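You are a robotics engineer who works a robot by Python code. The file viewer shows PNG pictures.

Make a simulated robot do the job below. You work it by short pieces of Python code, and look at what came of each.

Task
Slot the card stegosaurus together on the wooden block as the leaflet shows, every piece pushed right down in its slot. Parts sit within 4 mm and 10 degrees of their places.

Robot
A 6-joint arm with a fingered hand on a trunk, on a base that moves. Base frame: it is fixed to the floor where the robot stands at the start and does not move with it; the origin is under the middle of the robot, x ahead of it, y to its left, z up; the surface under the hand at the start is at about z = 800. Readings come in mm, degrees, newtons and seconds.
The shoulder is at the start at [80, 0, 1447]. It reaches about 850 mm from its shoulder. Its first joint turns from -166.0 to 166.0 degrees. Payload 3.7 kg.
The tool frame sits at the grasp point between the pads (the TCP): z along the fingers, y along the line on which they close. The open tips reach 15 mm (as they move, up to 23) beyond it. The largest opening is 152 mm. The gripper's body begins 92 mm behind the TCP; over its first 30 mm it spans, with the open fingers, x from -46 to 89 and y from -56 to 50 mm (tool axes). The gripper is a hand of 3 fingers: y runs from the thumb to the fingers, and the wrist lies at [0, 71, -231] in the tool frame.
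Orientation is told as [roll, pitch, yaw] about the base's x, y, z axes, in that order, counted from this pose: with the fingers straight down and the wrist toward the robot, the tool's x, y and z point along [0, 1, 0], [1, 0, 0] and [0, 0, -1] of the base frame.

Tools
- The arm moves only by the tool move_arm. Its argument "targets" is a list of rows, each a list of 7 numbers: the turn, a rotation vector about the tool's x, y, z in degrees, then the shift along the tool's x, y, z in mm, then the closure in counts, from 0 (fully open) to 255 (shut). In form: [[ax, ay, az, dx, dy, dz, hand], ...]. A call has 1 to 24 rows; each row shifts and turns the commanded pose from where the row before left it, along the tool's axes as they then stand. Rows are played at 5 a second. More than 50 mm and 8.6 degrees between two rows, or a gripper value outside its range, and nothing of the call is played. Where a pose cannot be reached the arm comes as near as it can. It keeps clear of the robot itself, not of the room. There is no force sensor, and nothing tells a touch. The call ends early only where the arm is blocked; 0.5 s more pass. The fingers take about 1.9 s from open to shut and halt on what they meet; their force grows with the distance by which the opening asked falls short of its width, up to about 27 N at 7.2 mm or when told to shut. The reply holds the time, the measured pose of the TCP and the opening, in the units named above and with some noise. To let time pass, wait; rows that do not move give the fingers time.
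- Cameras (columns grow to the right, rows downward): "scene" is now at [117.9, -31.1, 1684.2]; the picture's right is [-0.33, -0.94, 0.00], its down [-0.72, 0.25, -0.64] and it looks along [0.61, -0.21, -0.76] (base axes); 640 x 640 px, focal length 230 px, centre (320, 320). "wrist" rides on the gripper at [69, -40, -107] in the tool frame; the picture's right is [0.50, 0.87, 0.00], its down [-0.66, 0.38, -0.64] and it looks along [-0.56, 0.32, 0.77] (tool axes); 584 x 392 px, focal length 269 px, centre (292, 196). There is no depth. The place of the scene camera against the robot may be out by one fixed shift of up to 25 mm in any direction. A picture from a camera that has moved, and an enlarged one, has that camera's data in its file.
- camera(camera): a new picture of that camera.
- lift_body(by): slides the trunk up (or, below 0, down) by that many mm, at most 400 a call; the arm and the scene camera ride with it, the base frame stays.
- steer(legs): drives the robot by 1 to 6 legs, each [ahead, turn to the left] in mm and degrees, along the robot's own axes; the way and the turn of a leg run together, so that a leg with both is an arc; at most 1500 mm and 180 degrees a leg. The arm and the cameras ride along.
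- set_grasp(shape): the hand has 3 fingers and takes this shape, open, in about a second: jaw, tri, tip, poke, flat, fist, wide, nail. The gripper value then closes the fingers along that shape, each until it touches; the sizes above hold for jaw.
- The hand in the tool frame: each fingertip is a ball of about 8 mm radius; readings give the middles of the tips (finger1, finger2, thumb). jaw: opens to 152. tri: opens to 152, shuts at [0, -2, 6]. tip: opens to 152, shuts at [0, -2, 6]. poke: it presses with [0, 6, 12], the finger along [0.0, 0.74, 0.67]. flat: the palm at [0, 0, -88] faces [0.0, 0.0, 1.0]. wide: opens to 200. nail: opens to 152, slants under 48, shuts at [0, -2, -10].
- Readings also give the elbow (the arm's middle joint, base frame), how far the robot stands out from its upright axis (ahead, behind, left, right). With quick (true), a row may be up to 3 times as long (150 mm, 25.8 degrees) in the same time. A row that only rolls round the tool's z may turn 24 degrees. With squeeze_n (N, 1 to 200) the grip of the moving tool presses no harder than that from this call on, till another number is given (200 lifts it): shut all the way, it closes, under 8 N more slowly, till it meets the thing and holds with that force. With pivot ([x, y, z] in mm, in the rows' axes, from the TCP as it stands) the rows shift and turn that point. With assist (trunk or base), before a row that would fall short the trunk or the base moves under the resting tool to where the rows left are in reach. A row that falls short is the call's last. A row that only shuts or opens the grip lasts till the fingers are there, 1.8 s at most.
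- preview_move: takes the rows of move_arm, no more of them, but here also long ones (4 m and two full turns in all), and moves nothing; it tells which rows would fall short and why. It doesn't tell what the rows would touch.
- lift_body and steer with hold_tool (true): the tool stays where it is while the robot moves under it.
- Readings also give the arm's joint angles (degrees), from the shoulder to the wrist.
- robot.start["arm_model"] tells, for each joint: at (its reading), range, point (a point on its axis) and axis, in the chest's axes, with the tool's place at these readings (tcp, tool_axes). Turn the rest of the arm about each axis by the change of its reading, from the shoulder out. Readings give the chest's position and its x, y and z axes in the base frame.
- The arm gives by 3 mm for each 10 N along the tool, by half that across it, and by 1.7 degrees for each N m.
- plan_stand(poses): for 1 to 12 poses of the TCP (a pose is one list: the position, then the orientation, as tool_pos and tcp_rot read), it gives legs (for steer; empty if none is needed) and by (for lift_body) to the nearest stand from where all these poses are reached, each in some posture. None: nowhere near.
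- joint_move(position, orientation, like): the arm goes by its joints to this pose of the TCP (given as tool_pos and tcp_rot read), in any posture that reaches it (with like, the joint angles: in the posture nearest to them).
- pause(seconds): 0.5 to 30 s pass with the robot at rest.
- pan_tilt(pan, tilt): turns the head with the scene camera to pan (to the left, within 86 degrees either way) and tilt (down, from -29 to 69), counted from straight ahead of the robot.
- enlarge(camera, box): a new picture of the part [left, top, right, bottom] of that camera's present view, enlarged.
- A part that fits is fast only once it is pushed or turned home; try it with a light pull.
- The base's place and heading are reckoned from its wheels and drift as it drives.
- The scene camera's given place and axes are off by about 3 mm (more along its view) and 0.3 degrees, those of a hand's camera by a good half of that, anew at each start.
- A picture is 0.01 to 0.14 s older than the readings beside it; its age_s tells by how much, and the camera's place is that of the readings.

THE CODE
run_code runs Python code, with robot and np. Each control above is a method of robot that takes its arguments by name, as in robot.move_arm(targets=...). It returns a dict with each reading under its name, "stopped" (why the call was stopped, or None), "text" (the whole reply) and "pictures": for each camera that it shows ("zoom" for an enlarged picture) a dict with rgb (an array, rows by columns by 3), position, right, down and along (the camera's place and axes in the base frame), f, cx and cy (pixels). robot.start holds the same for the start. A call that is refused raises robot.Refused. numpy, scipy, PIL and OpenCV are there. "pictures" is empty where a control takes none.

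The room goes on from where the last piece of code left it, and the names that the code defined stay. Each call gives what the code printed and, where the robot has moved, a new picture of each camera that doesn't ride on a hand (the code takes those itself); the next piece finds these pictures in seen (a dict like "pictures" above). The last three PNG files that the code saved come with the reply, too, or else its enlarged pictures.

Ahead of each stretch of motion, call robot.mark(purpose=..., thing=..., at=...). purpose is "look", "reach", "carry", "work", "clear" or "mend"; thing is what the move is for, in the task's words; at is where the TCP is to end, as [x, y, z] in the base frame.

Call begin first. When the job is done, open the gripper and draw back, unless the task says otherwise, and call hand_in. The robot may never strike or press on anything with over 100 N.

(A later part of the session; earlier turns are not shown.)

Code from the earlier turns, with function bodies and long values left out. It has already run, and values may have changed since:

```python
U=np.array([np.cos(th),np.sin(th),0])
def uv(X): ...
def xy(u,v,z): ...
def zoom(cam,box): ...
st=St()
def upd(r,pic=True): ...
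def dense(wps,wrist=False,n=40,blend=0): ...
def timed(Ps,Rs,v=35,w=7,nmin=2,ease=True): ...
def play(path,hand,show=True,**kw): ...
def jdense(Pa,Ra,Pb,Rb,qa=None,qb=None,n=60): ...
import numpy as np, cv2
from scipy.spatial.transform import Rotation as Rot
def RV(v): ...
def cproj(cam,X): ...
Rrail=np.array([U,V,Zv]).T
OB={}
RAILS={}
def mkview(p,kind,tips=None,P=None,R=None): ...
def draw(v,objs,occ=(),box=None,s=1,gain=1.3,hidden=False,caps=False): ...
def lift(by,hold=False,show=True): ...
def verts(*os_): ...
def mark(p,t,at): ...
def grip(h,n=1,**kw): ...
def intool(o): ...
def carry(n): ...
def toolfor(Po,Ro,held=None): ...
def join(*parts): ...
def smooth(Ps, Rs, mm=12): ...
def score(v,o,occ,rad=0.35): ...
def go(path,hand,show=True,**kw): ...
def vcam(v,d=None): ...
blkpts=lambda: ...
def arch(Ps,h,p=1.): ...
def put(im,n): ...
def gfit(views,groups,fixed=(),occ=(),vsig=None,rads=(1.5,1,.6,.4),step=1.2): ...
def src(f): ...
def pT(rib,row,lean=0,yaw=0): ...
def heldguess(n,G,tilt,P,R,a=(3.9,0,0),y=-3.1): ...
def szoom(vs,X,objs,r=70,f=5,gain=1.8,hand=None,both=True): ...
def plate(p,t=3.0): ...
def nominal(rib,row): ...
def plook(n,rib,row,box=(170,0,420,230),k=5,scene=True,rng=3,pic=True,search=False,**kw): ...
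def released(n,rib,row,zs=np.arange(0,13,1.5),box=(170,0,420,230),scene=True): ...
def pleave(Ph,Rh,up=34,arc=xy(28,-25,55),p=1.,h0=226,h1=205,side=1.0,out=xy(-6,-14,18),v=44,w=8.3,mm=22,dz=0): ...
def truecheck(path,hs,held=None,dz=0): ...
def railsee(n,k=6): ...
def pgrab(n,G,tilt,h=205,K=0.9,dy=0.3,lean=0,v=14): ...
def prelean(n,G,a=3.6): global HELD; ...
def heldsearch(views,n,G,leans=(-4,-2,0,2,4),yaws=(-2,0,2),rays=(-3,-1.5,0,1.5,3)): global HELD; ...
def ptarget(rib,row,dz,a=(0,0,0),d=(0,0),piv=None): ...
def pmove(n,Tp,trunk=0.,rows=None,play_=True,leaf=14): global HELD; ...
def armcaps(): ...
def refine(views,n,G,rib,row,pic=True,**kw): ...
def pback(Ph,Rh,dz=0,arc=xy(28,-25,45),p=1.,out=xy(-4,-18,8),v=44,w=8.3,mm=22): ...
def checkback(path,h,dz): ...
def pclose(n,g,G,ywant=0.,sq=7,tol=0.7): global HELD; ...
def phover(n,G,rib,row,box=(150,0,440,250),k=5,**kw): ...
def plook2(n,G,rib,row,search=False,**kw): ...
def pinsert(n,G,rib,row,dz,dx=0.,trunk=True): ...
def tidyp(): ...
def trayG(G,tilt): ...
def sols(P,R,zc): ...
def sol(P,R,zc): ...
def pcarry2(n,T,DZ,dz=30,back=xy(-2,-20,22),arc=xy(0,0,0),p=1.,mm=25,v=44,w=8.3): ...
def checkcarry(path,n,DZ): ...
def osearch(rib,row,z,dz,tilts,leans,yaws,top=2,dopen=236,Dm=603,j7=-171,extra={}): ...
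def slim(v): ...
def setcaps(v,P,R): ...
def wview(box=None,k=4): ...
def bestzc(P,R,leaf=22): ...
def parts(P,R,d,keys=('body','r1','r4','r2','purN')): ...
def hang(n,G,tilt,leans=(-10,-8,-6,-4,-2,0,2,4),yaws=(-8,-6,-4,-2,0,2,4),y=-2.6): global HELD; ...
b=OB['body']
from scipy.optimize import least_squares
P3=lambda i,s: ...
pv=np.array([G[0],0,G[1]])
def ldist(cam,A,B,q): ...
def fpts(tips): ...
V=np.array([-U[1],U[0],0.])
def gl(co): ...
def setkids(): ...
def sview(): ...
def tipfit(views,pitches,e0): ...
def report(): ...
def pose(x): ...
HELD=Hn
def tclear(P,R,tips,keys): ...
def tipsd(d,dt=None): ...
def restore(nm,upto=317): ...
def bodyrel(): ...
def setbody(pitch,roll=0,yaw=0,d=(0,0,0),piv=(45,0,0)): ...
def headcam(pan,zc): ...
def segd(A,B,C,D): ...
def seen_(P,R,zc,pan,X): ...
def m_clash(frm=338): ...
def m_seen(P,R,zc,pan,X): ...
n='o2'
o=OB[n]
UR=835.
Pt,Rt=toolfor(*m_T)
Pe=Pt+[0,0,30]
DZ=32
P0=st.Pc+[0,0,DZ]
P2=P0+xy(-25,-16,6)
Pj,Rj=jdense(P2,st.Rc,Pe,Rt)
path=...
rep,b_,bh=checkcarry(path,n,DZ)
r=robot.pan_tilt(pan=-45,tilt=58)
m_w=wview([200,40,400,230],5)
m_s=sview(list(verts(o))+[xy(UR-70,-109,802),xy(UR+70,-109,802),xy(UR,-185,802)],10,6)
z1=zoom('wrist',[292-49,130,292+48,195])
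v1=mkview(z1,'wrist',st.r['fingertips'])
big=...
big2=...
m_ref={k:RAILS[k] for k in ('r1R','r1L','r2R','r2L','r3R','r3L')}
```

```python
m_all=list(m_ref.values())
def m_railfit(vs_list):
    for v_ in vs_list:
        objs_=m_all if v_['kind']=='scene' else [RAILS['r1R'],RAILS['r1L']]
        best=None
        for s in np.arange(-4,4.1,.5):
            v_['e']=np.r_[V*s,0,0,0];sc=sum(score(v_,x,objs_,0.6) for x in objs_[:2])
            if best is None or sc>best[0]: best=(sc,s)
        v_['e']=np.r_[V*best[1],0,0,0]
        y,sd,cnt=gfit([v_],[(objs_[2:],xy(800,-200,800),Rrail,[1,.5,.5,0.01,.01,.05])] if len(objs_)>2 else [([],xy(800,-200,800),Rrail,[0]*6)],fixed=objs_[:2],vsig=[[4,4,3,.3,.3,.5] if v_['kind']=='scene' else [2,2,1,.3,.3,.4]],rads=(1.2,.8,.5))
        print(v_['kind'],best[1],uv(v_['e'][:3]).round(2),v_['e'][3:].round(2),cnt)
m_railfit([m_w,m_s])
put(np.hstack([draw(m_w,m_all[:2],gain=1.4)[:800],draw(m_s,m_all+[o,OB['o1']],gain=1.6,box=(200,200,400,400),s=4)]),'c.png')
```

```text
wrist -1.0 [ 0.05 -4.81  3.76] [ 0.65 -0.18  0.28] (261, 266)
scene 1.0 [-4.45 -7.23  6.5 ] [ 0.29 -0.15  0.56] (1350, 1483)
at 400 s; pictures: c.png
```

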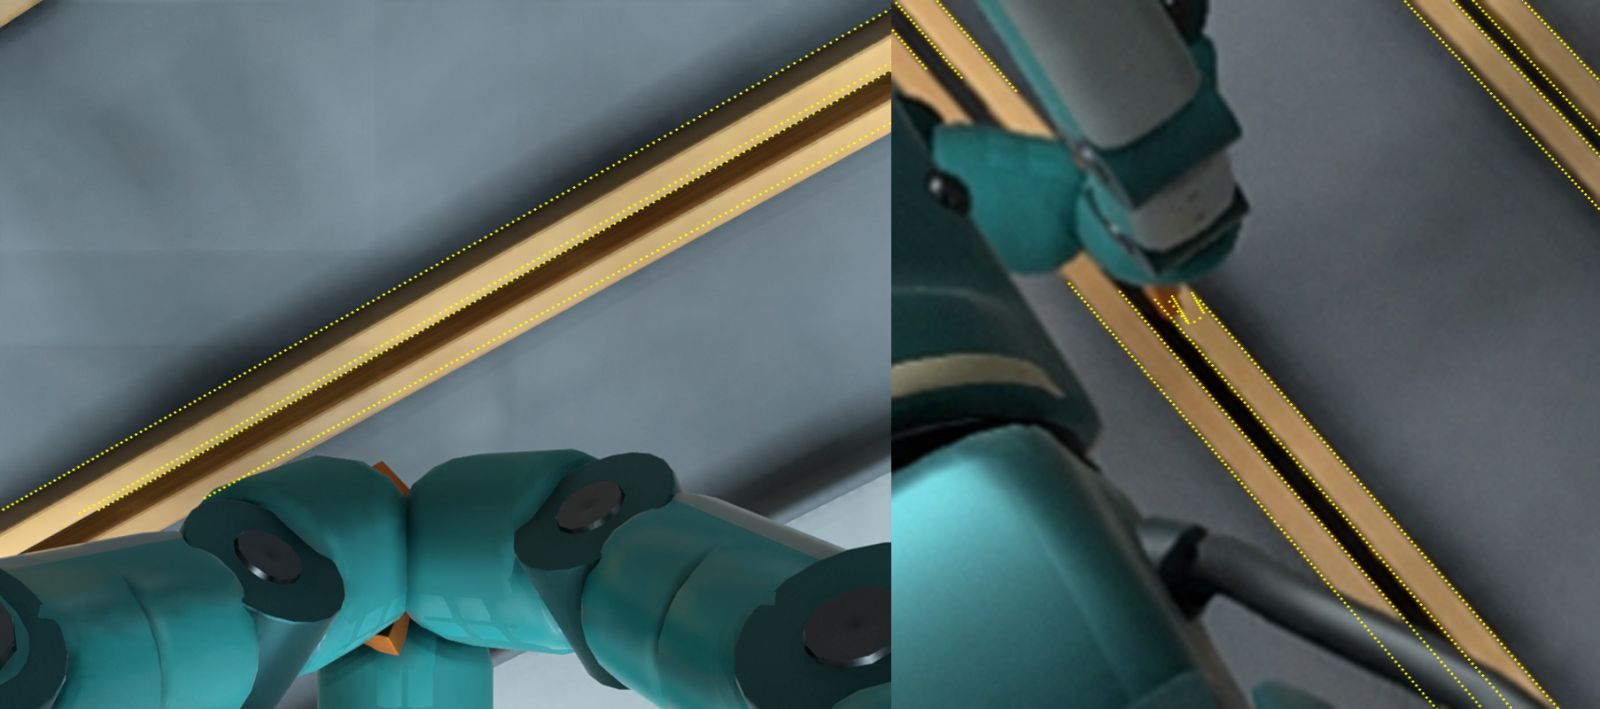

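```python
from scipy.ndimage import map_coordinates,gaussian_filter1d
def m_prof(v_,u0,u1,z=808.3,vs=np.arange(-128,-94,0.05),yaw=0.3):
    cam=vcam(v_);us=np.linspace(u0,u1,40)
    X=np.array([[xy(u_,w_+(u_-UR)*np.tan(np.radians(yaw)),z) for w_ in vs] for u_ in us]);q=cproj(cam,X.reshape(-1,3))
    im=np.stack([map_coordinates(v_['img'][...,c_],[q[:,1]-0.5,q[:,0]-0.5],order=1,mode='nearest') for c_ in range(3)],-1).reshape(len(us),len(vs),3)
    return vs,im
def m_edges(vs,im,k=6):
    p=im.mean(0);g=np.linalg.norm(gaussian_filter1d(p,2,axis=0,order=1),axis=1)
    idx=[i for i in range(1,len(g)-1) if g[i]>g[i-1] and g[i]>=g[i+1]];idx=sorted(sorted(idx,key=lambda i:-g[i])[:k])
    return [(round(float(vs[i]),2),round(float(g[i]),1)) for i in idx]
for v_ in (m_w,m_s): v_['e']=np.zeros(6)
print(uv(vcam(m_w)[0]),uv(vcam(m_s)[0]))
ims=[]
for v_,rngs in ((m_w,((770,800),(800,830),(830,860))),(m_s,((790,815),(815,845),(720,750)))):
    for u0,u1 in rngs:
        vs,im=m_prof(v_,u0,u1);print(v_['kind'],u0,u1,m_edges(vs,im));ims.append(im)
put(cv2.resize(np.clip(np.vstack(ims)*1.4,0,255).astype(np.uint8),None,fx=2,fy=2),'a.png')
```

```text
[ 813.31 -190.37  993.96] [ 325.31  -62.36 1524.6 ]
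wrist 770 800 [(-114.55, 11.9), (-114.05, 5.6), (-109.75, 23.7), (-105.65, 10.2), (-105.15, 5.5), (-100.9, 10.4)]
wrist 800 830 [(-114.7, 11.7), (-114.2, 6.0), (-109.9, 22.5), (-105.8, 10.0), (-105.3, 5.6), (-101.0, 9.1)]
wrist 830 860 [(-114.8, 9.0), (-114.3, 5.5), (-110.05, 18.6), (-105.9, 7.7), (-105.4, 5.4), (-101.15, 6.6)]
scene 790 815 [(-118.35, 0.7), (-117.25, 5.0), (-112.05, 4.7), (-108.6, 6.4), (-103.65, 2.9), (-102.35, 0.6)]
scene 815 845 [(-121.5, 0.5), (-118.6, 0.6), (-117.55, 4.9), (-112.25, 4.6), (-108.85, 6.0), (-103.9, 3.1)]
scene 720 750 [(-116.7, 2.6), (-115.45, 1.2), (-107.05, 2.5), (-103.05, 3.0), (-95.45, 1.6), (-94.2, 0.8)]
at 400 s; pictures: a.png
```

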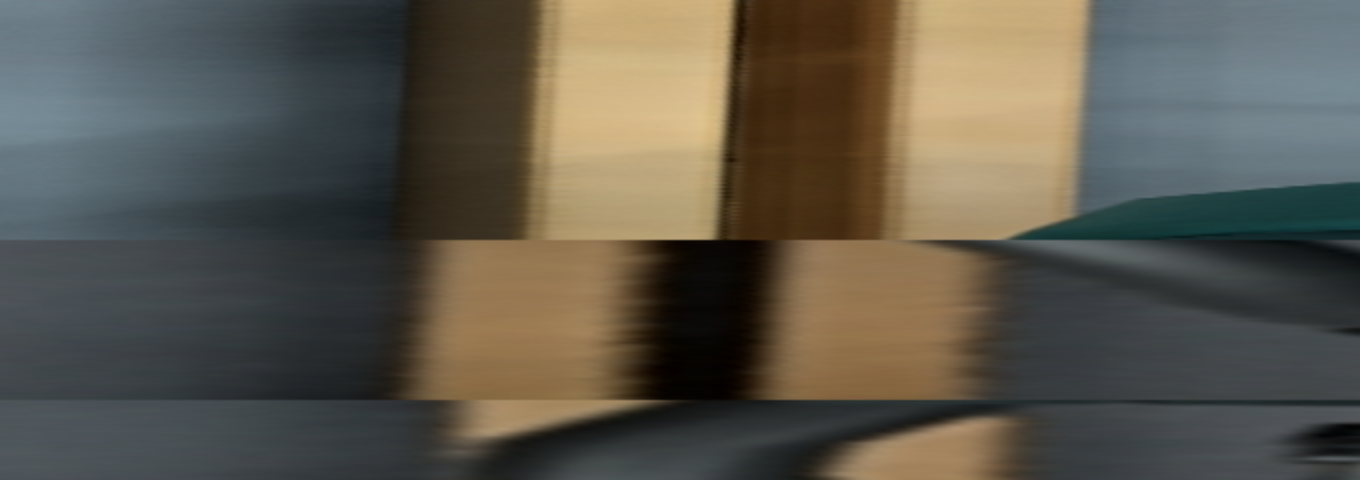

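```python
ZT=809.5
def m_groove(v_,u0,u1):
    e=v_['e'].copy();v_['e']=np.zeros(6);vs,im=m_prof(v_,u0,u1,z=ZT);v_['e']=e
    p=im.mean(0);y=p[:,0]-p[:,2]*0.5;ed=sorted(x[0] for x in m_edges(vs,im,4));return ed
print(m_groove(m_w,800,840),m_groove(m_s,790,845))
gw=-108.35;gs=-110.35
m_s['e']=np.r_[V*(gw-gs),0,0,0];c2=vcam(m_s);c1=vcam(v1);TPw,TRw=v1['TP'],v1['TR']
W_=lambda x,y:(210+x/7,280+y/7);C_=lambda x,y:(200+(x-770)/7,40+y/7);S_=lambda x,y:(230+x/10,230+y/10)
Ph0=TPw+TRw@HELD[0];Rh0=TRw@HELD[1];c0=Ph0+Rh0@pv
X,rs_,lab=fpts(st.r['fingertips']);tipw=TPw+np.array(st.r['fingertips'])@TRw.T
def m_f(x,wS=1.):
    P,R=pose(x[:6]);W=lambda i,s:P+R@P3(i,s);m,p=-1.35,1.35
    r=list((cproj(c1,W(5,m))-W_(387,282))/1.5)+list((cproj(c1,W(5,p))-W_(487,452))/1.5)
    r+=[ldist(c1,W(5,p),W(6,p),W_(555,290))/1.2,ldist(c1,W(5,m),W(6,m),W_(445,145))/2,ldist(c1,W(5,m),W(4,m),W_(275,258))/2,ldist(c1,W(5,p),W(4,p),W_(320,415))/1.2]
    r+=list((cproj(c1,W(7,m))-C_(1171,291))/.7)+[ldist(c1,W(7,m),W(6,m),C_(1432,567))/.6,ldist(c1,W(7,m),W(8,m),C_(1072,347))/.6]
    sh=U*x[6]
    r+=list((cproj(c2,W(7,p)+sh)-S_(480,602))/.6*wS)+list((cproj(c2,W(7,m)+sh)-S_(524,567))/.6*wS)+[x[6]/4]
    r+=list(x[:3]/3)+list(x[3:6]/15)
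    return np.array(r)
for wS in (0,1):
    s_=least_squares(m_f,np.zeros(7),args=(wS,));P_,R_=pose(s_.x[:6]);J=s_.jac;print(wS,round(s_.cost,1),s_.x.round(1),'sd',np.sqrt(np.diag(np.linalg.inv(J.T@J))).round(1),s_.fun.round(1));print(((tipw-P_)@R_).round(1))
    print('plate',uv(P_).round(1),np.degrees(Rot.from_matrix(Rrail.T@R_).as_rotvec()).round(1),'corner',uv(P_+R_@P3(7,0)).round(2),uv(P_+R_@P3(3,0)).round(2))
o.P,o.R=P_,R_;m_s['e']=m_s['e']-np.r_[U*s_.x[6],0,0,0];v1['caps']=[]
sv=dict(m_s);sv['caps']=[]
put(np.hstack([draw(v1,[o],gain=2,s=2,hidden=True)[:780,200:900],draw(sv,[o],gain=2,box=(230,220,308,298),s=10,hidden=True)]),'a.png')
```

```text
[-115.2, -110.45, -106.35, -101.6] [-117.3, -112.1, -108.65, -103.65]
0 0.3 [-0.4  0.   0.3  2.6 -1.1 -2.6  0. ] sd [1.  0.6 1.5 0.5 0.2 2.2 4. ] [ 0.2  0.3 -0.1 -0.1  0.4 -0.2  0.2 -0.1 -0.2  0.2  0.3  0.   0.  -0.   0.   0.   0.  -0.1  0.   0.1  0.2 -0.1 -0.2]
[[-11.   -2.8  29.1]
 [  0.4   7.   25.1]
 [  0.6  -8.   25.1]]
plate [ 839.6 -110.7  856. ] [ 3.3 -7.4 -2.4] corner [ 831.27 -109.55  842.96] [ 851.09 -110.46  845.52]
1 1.1 [-1.   0.4  1.2  2.4 -1.  -1.9  1. ] sd [0.3 0.1 0.4 0.5 0.1 2.1 0.4] [ 0.2  0.4  0.  -0.2  0.4 -0.2  0.3 -0.3 -0.1 -0.   0.1  0.1  0.2 -0.8  0.   0.6  0.2 -0.3  0.1  0.4  0.2 -0.1 -0.1]
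[[-11.1  -3.4  30.1]
 [  0.5   6.4  26.1]
 [  0.5  -8.6  26.1]]
plate [ 839.7 -110.   855. ] [ 3.2 -7.3 -1.7] corner [ 831.36 -109.06  842.  ] [ 851.18 -109.73  844.52]
at 400 s; pictures: a.png
```

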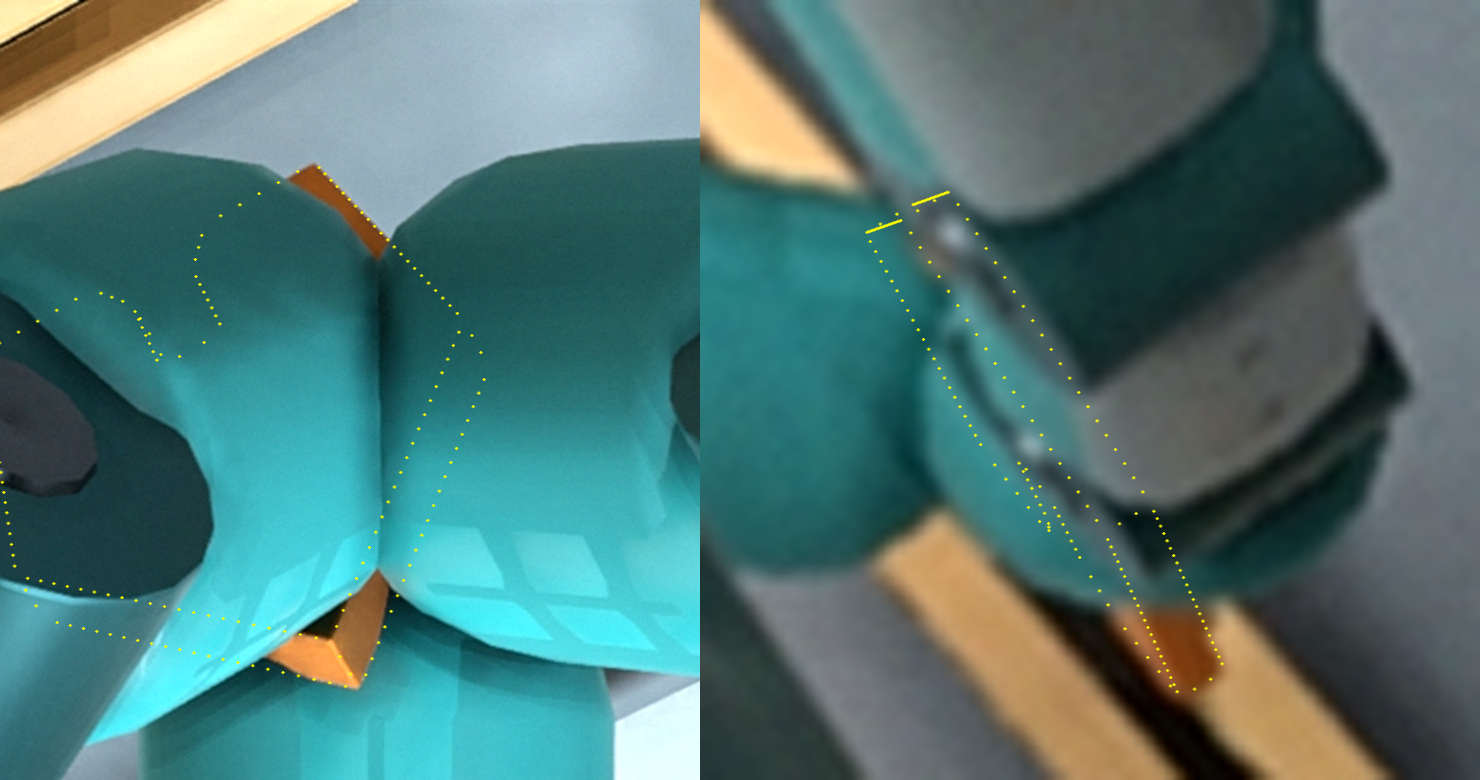

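```python
st.P,st.R=TPw.copy(),TRw.copy();HELD=intool(o)
def m_goal(zc_,pitch=-6.,v=-108.4,u=831.3,lean=0.,yaw=0.05):
    R=Rrail@RV([lean,pitch,yaw]);return xy(u,v,zc_)-R@P3(7,0),R
Tp=m_goal(813.5)
mark('mend','orange plate',toolfor(*m_goal(802.5))[0])
pmove(n,Tp,trunk=28.5)
def m_look():
    global m_w,m_s,z1,v1
    m_w=wview([220,60,370,210],6);m_w['e']=np.zeros(6);st.P,st.R=m_w['TP'].copy(),m_w['TR'].copy();carry(n)
    m_s=sview(list(verts(o)),14,6);m_s['e']=np.zeros(6)
    print('groove wrist',m_groove(m_w,795,820),'scene',m_groove(m_s,780,812),'corner',uv(o.P+o.R@P3(7,0)).round(2),np.degrees(Rot.from_matrix(Rrail.T@o.R).as_rotvec()).round(1))
    c=cproj(vcam(m_s),o.P+o.R@P3(7,0)).astype(int);m_s['box']=(c[0]-45,c[1]-45,c[0]+45,c[1]+45);print(m_s['box'])
    put(draw(m_w,[o],gain=1.6),'a.png');put(draw(m_s,[],gain=2,box=m_s['box'],s=10),'b.png')
m_look()
```

```text
rows 1 maxD 543.6 viol 0.0 leaf 60 wall 206 elbowz 993 jump 0
  shift [1.09 3.3  0.17] turn 3.9 end: D 549 margin 27.4 leaf 62 hand (99, None, None)
t 402.1 P [ 835.68 -109.58  859.66] P-cmd [ 5.28 -1.35  2.94] rot-cmd [0.56 0.59 0.22] w 3.8 tips [[5.6, 3.7, 4.8], [-8.7, 5.3, 5.5], [0.3, -7.0, 4.9]] q [5.2, 41.5, 0.0, 64.1, -31.7, -87.6, -135.9] chest [ 241.21  -14.68 1287.  ]
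groove wrist [-114.9, -110.2, -106.05, -101.35] scene [-117.0, -111.9, -108.4, -103.45] corner [ 832.45 -106.83  814.49] [-0.1 -6.1  0.3]
(np.int64(293), np.int64(300), np.int64(383), np.int64(390))
at 402 s; pictures: scene, a.png, b.png
```

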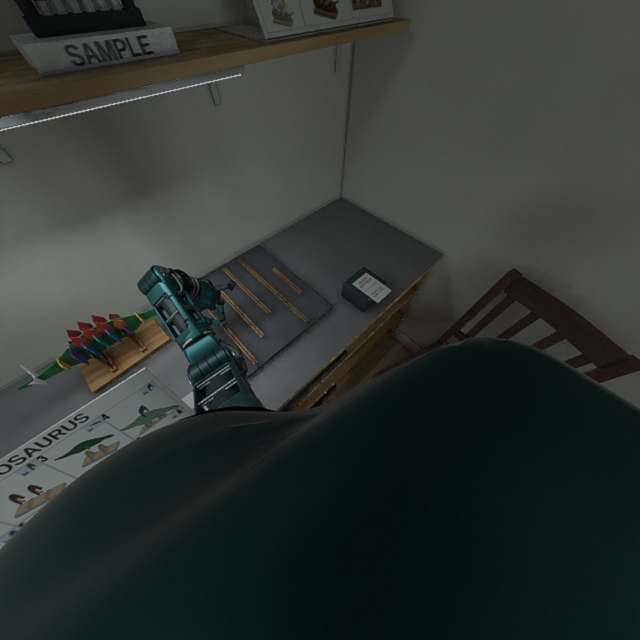

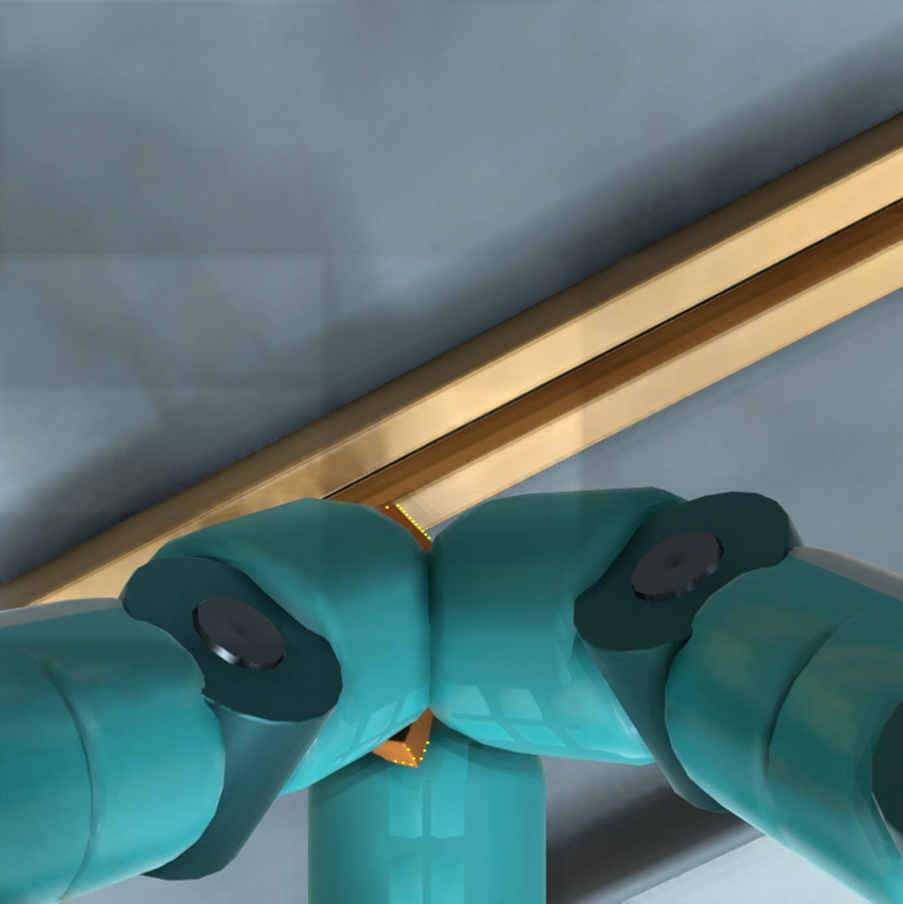

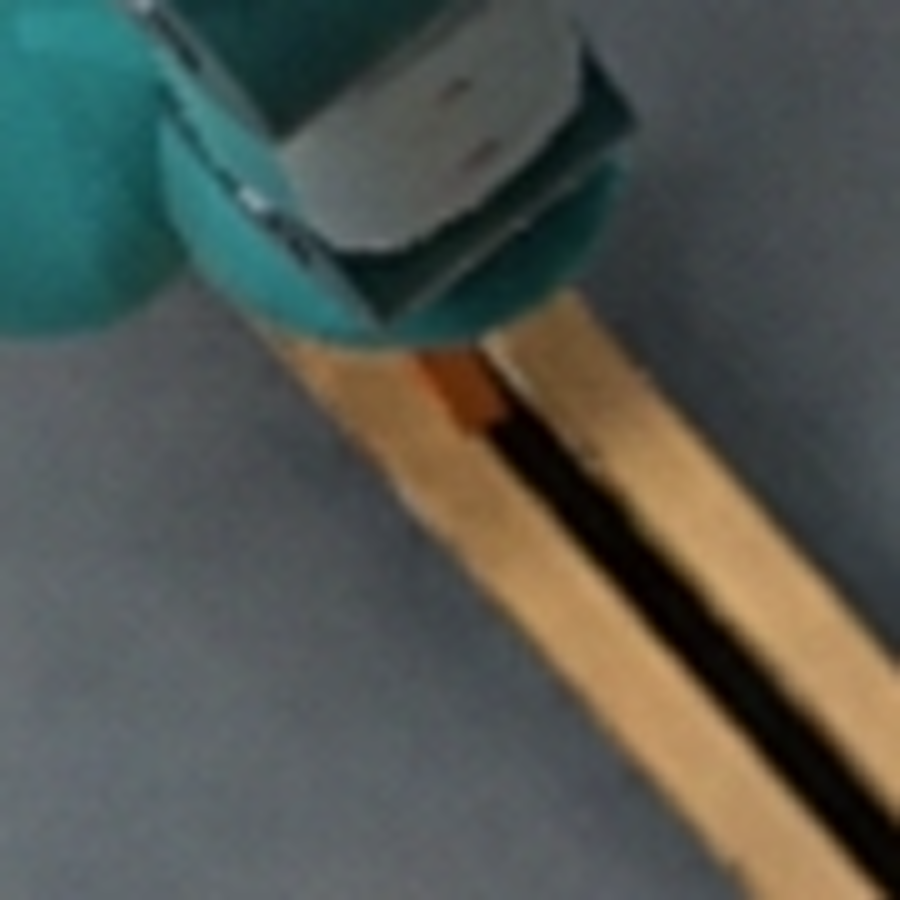

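```python
r=play([(st.Pc-V*1.4,st.Rc)],255);m_look()
```

```text
t 402.8 P [ 835.8  -111.25  858.66] P-cmd [ 5.4  -1.62  1.94] rot-cmd [0.6  0.78 0.2 ] w 3.1 tips [[5.6, 3.7, 4.8], [-8.7, 5.3, 5.5], [-0.9, -7.7, 5.9]] q [5.4, 41.5, 0.0, 64.0, -31.6, -87.4, -136.0] chest [ 241.57  -14.91 1287.  ]
groove wrist [-114.75, -110.0, -105.9, -101.2] scene [-117.0, -111.8, -108.35, -103.5] corner [ 832.42 -108.46  813.51] [-0.  -5.9  0.2]
(np.int64(290), np.int64(299), np.int64(380), np.int64(389))
at 403 s; pictures: scene, a.png, b.png
```

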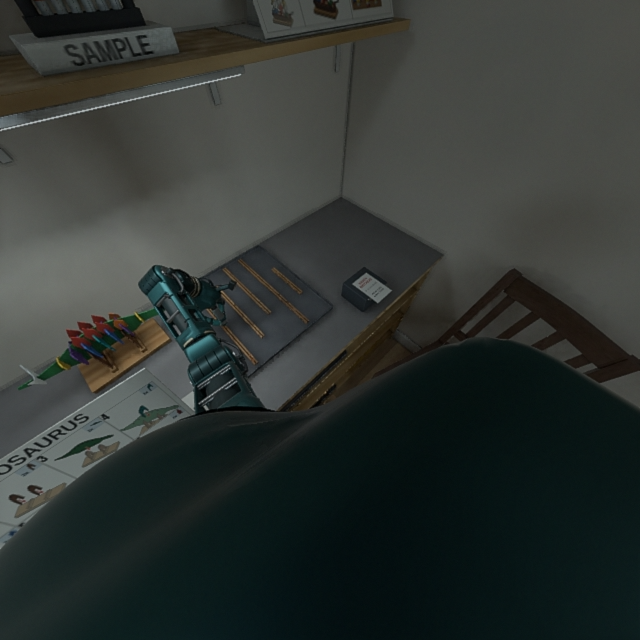

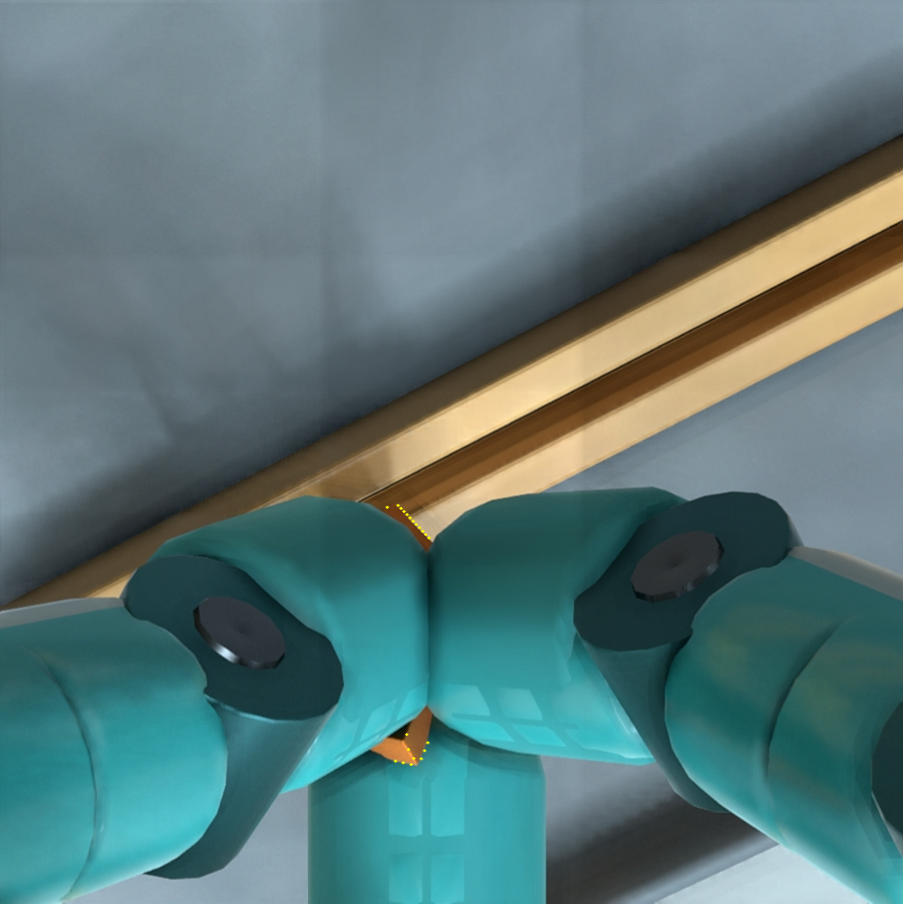

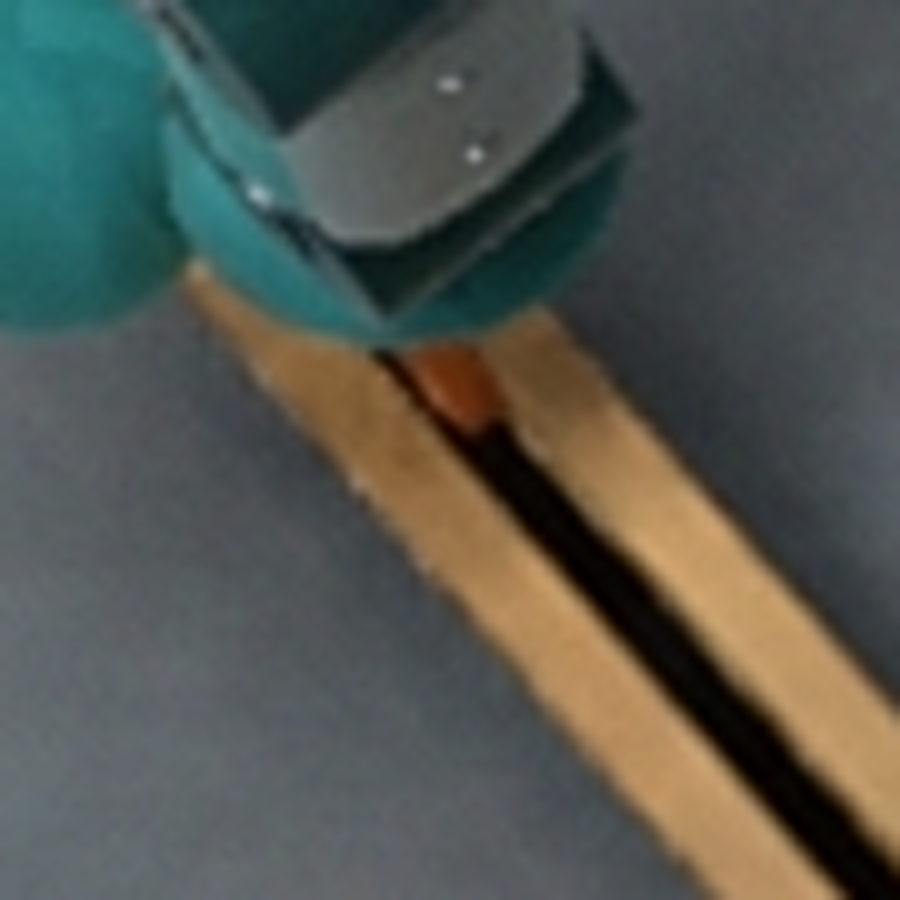

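```python
lift(-6.5);m_look()
```

```text
t 403.6 P [ 836.67 -110.38  851.09] P-cmd [ 6.27 -0.75  0.87] rot-cmd [0.51 0.67 0.15] w 3.3 tips [[5.6, 3.7, 4.8], [-8.7, 5.3, 5.5], [-0.5, -7.2, 5.4]] q [5.4, 41.5, 0.0, 64.2, -31.6, -87.5, -136.1] chest [ 241.71  -14.16 1279.4 ]
groove wrist [-114.2, -109.5, -105.4, -100.7] scene [-117.05, -111.8, -108.4, -103.5] corner [ 833.38 -107.66  805.92] [-0.1 -6.   0.2]
(np.int64(294), np.int64(299), np.int64(384), np.int64(389))
at 404 s; pictures: scene, a.png, b.png
```

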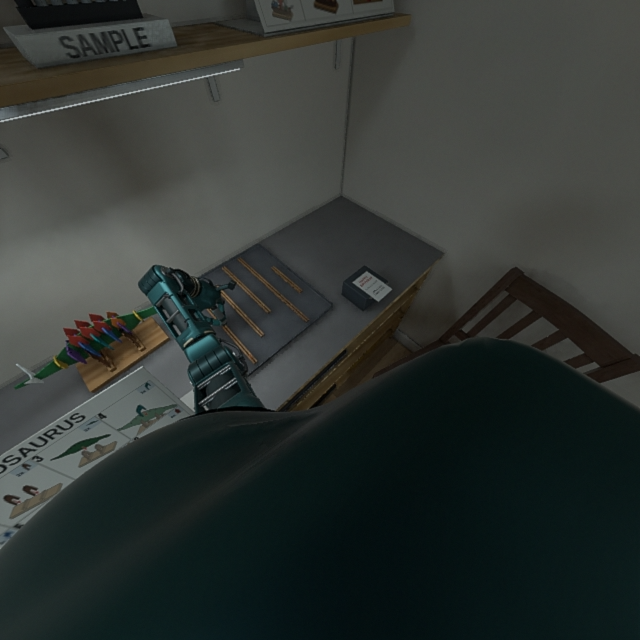

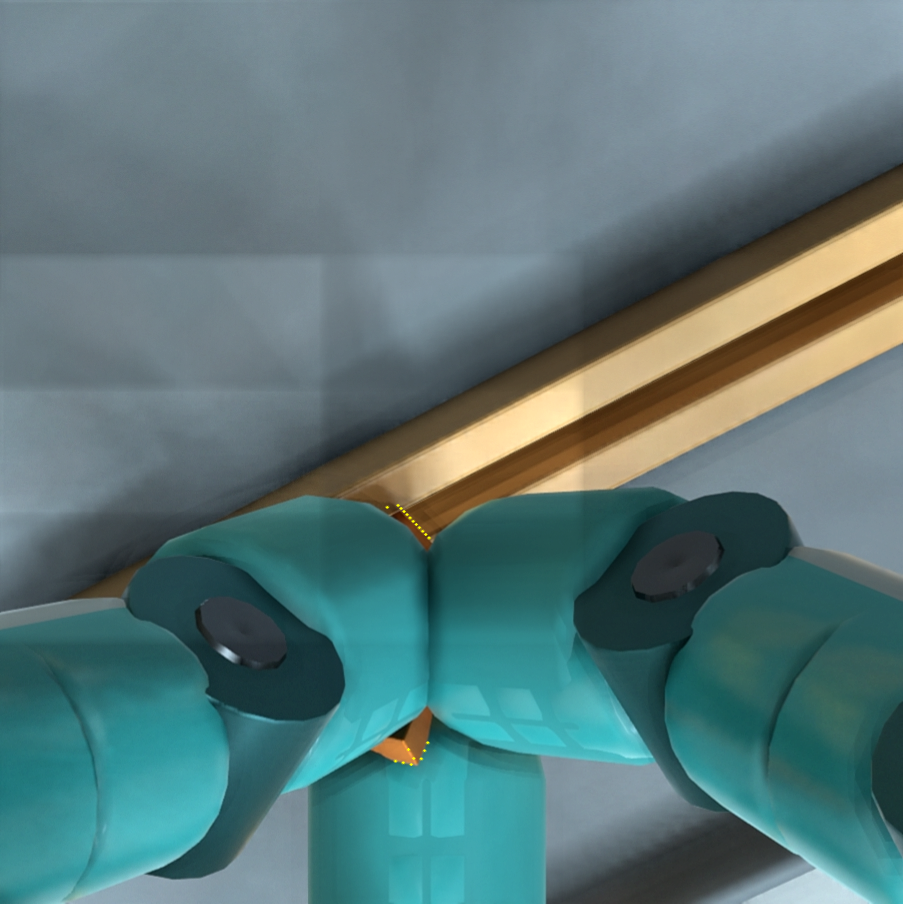

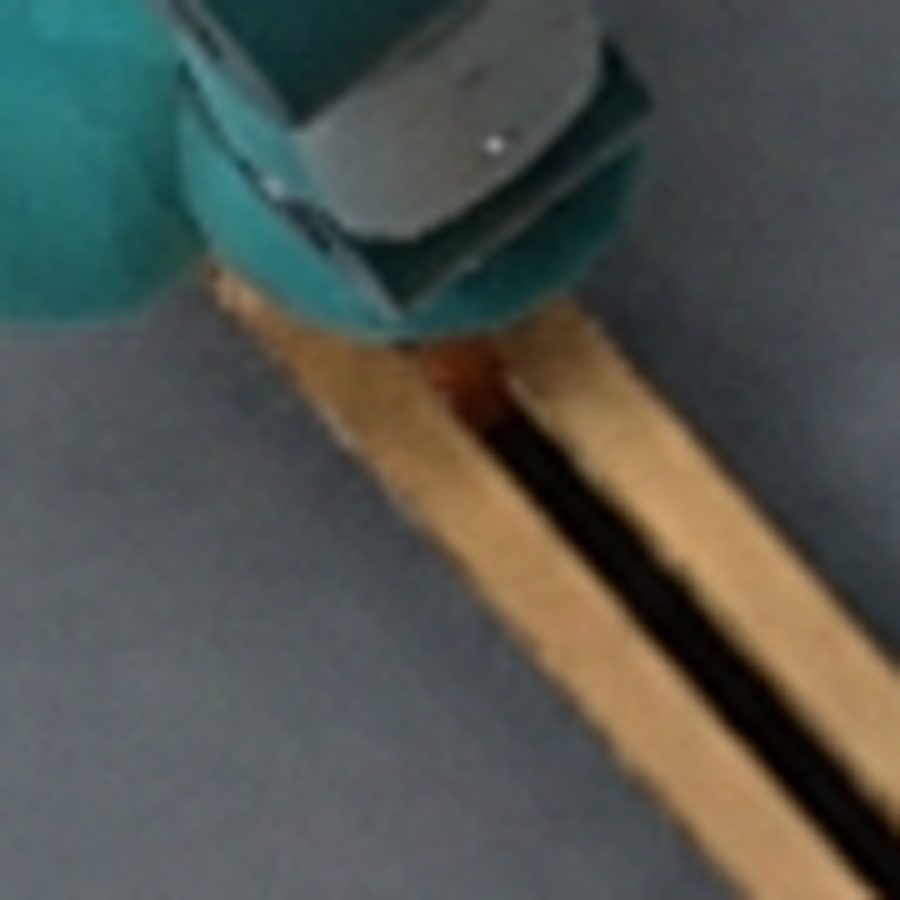

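```python
lift(-3.3);m_look()
```

```text
t 404.4 P [ 835.53 -110.82  847.98] P-cmd [ 5.13 -1.19  1.06] rot-cmd [0.6  0.72 0.19] w 3.8 tips [[5.6, 3.7, 4.8], [-8.7, 5.3, 5.5], [-0.5, -7.2, 5.4]] q [5.4, 41.5, 0.0, 63.5, -31.6, -87.0, -135.7] chest [ 241.71  -14.16 1279.4 ]
groove wrist [-114.5, -114.05, -109.8, -105.7] scene [-117.0, -111.7, -108.3, -103.4] corner [ 832.21 -108.04  802.82] [-0.  -6.   0.2]
(np.int64(292), np.int64(297), np.int64(382), np.int64(387))
at 404 s; pictures: scene, a.png, b.png
```

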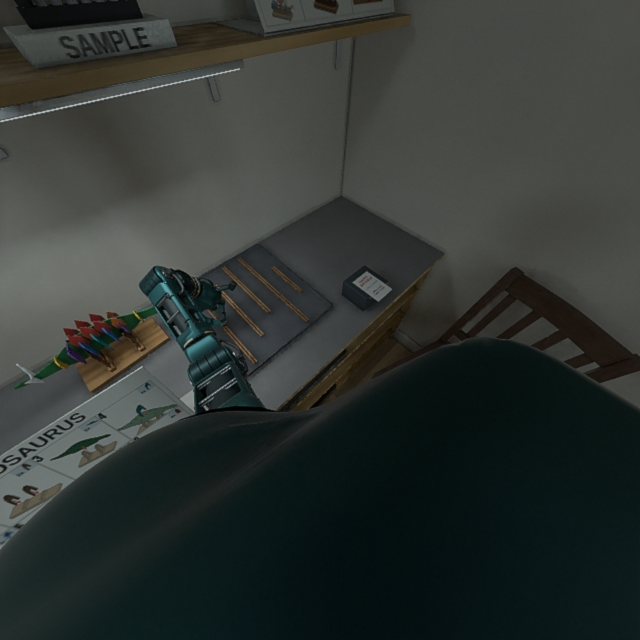

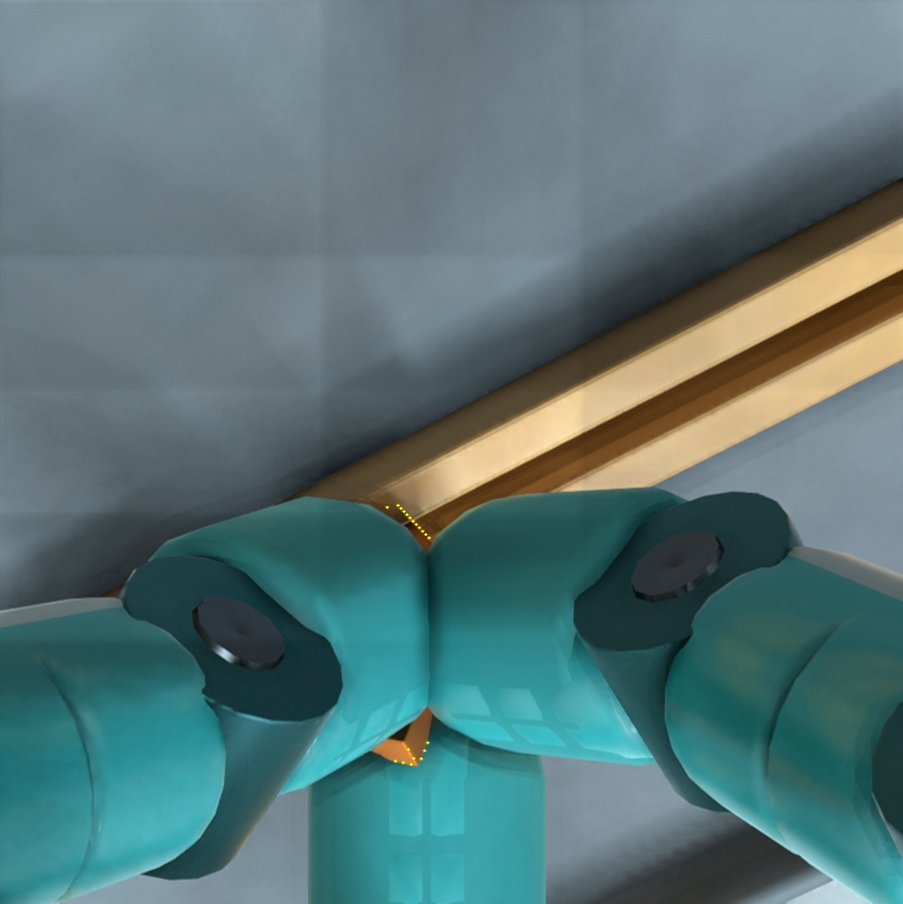

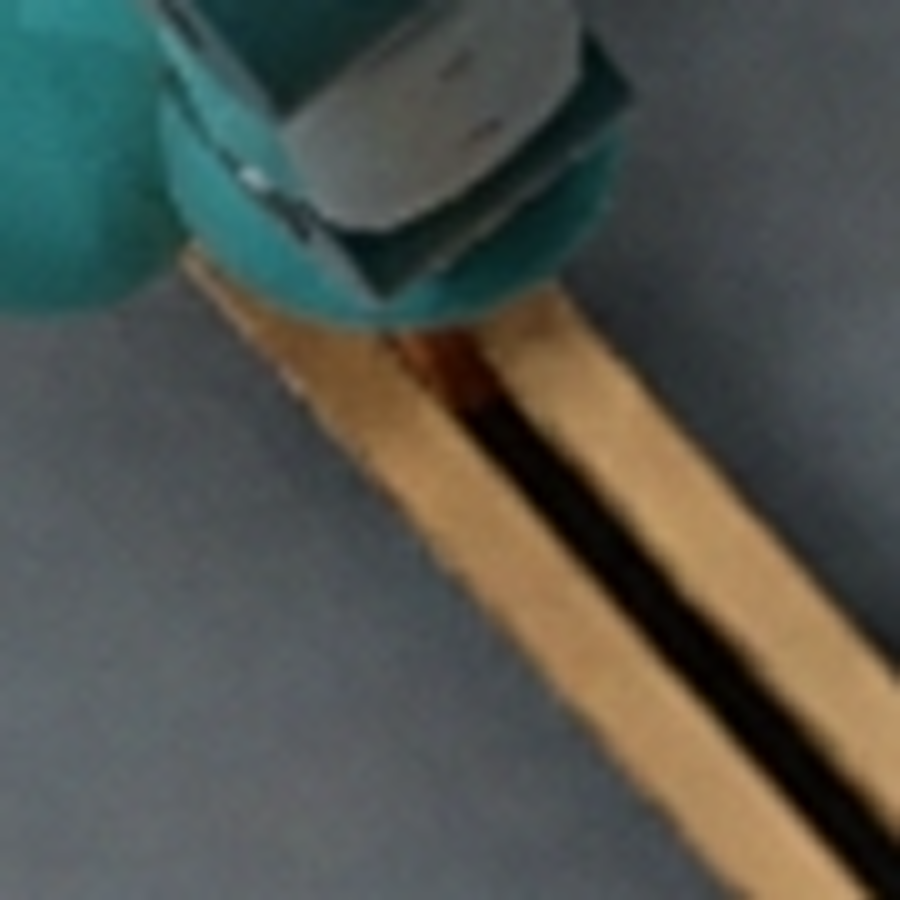

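```python
r=grip(200)
o.R=Rrail.copy();o.P=xy(uv(o.P)[0]+1,-108.3,814.3)
g=railsee(n);print(uv(o.P),np.degrees(Rot.from_matrix(Rrail.T@o.R).as_rotvec()))
```

```text
t 405.9 P [ 835.59 -110.83  847.98] P-cmd [ 5.19 -1.2   1.06] rot-cmd [0.59 0.69 0.2 ] w 32.7 tips [[20.8, 12.0, 6.5], [-21.1, 12.2, 6.8], [0.7, -24.5, 6.4]] q [5.4, 41.5, 0.0, 63.5, -31.6, -87.0, -135.7] chest [ 241.71  -14.16 1279.4 ]
o2 [ 842.83 -108.63  813.99] rot [-0.02  0.07  0.8 ] sd [0.07 0.25 0.45 0.35 0.14 0.31] [(0, 109, 121)]
grip point [-6.29 -5.27 27.76] P-cmd [ 5.19 -1.2   1.06]
[ 842.83 -108.63  813.99] [-0.02  0.07  0.8 ]
at 406 s; pictures: scene, w.png
```

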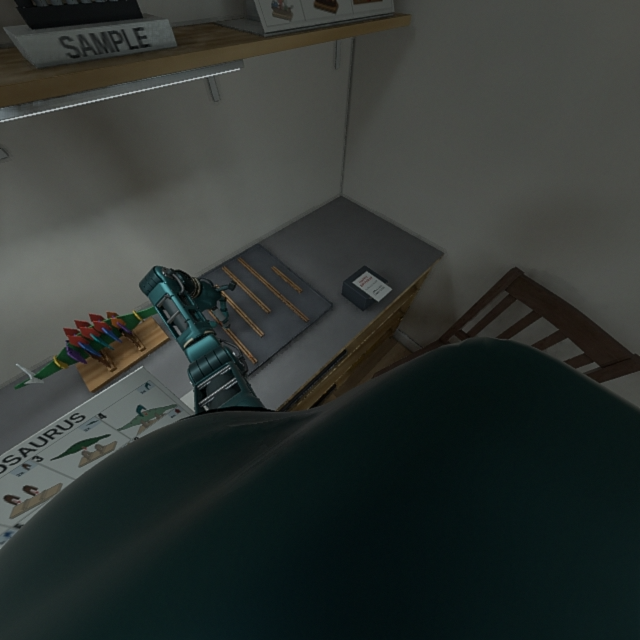

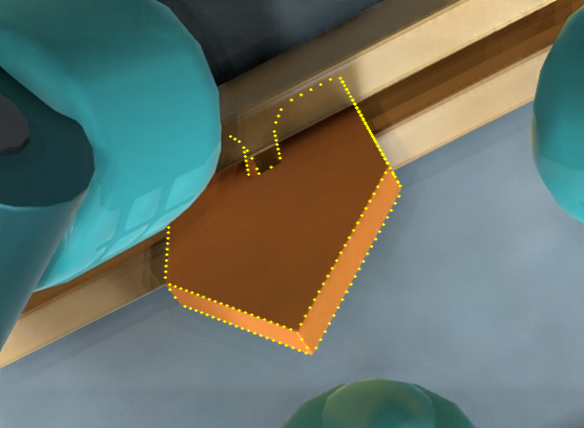

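```python
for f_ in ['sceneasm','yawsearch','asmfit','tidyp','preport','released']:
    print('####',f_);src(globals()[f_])
m_v=sview(list(blkpts())+list(verts(b)+[0,0,60])+list(verts(b)),8,6);print(m_v['img'].shape)
put(draw(m_v,[],gain=1.7,s=1.5),'a.png')
```

```text
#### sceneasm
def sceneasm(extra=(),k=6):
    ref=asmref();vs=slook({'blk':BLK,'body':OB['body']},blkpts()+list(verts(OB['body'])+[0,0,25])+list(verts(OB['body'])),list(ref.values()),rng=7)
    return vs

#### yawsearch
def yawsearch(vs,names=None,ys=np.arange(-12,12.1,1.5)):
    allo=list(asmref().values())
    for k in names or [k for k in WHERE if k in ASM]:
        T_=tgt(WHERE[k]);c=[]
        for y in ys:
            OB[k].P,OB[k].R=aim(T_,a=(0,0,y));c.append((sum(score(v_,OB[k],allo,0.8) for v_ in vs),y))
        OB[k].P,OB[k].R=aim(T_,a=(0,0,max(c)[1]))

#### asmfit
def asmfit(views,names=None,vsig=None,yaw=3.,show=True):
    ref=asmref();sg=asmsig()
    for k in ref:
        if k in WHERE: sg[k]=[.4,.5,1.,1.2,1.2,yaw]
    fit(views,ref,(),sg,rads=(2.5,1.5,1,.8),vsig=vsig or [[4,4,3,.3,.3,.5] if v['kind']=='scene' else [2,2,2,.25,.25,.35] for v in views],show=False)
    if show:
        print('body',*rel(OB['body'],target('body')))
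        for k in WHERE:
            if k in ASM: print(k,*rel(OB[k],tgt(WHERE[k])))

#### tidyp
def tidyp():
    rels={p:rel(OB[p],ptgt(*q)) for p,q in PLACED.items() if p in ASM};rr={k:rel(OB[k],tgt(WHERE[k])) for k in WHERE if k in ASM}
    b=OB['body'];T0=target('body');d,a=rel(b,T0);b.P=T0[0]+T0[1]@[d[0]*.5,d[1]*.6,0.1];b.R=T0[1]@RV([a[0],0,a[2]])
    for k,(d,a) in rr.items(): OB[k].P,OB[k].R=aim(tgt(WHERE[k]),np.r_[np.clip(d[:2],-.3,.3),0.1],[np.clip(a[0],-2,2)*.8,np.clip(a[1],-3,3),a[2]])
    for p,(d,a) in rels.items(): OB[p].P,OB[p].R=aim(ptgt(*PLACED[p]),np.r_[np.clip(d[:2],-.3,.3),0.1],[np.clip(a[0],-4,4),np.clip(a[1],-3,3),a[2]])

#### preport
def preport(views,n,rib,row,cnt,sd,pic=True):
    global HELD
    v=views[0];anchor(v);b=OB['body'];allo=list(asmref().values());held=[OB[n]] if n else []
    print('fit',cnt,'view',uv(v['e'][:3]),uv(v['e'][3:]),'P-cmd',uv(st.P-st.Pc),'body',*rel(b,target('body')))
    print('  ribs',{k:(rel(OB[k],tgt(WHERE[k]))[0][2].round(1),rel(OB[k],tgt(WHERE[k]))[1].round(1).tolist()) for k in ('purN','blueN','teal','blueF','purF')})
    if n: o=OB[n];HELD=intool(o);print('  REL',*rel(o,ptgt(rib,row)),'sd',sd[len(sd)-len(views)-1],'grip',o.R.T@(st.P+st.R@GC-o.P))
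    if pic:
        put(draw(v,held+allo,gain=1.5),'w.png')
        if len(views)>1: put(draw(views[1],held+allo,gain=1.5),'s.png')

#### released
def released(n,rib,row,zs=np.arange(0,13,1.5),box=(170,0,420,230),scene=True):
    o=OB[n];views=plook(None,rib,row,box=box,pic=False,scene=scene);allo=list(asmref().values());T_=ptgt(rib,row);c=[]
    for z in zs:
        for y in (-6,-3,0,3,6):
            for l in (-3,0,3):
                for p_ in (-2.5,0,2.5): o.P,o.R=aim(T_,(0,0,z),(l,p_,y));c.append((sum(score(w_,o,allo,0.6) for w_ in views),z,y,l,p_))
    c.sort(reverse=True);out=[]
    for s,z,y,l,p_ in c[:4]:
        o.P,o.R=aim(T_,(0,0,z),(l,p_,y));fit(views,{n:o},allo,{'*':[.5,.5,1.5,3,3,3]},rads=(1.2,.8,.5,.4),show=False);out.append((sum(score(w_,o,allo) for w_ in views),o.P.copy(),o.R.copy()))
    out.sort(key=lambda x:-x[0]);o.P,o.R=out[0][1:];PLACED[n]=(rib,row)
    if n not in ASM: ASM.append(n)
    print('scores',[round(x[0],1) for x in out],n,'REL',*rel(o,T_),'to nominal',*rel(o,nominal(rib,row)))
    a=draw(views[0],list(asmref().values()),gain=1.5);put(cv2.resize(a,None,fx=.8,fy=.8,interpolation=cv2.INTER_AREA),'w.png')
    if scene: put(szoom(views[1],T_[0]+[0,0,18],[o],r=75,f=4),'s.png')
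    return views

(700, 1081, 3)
at 406 s; pictures: a.png
```

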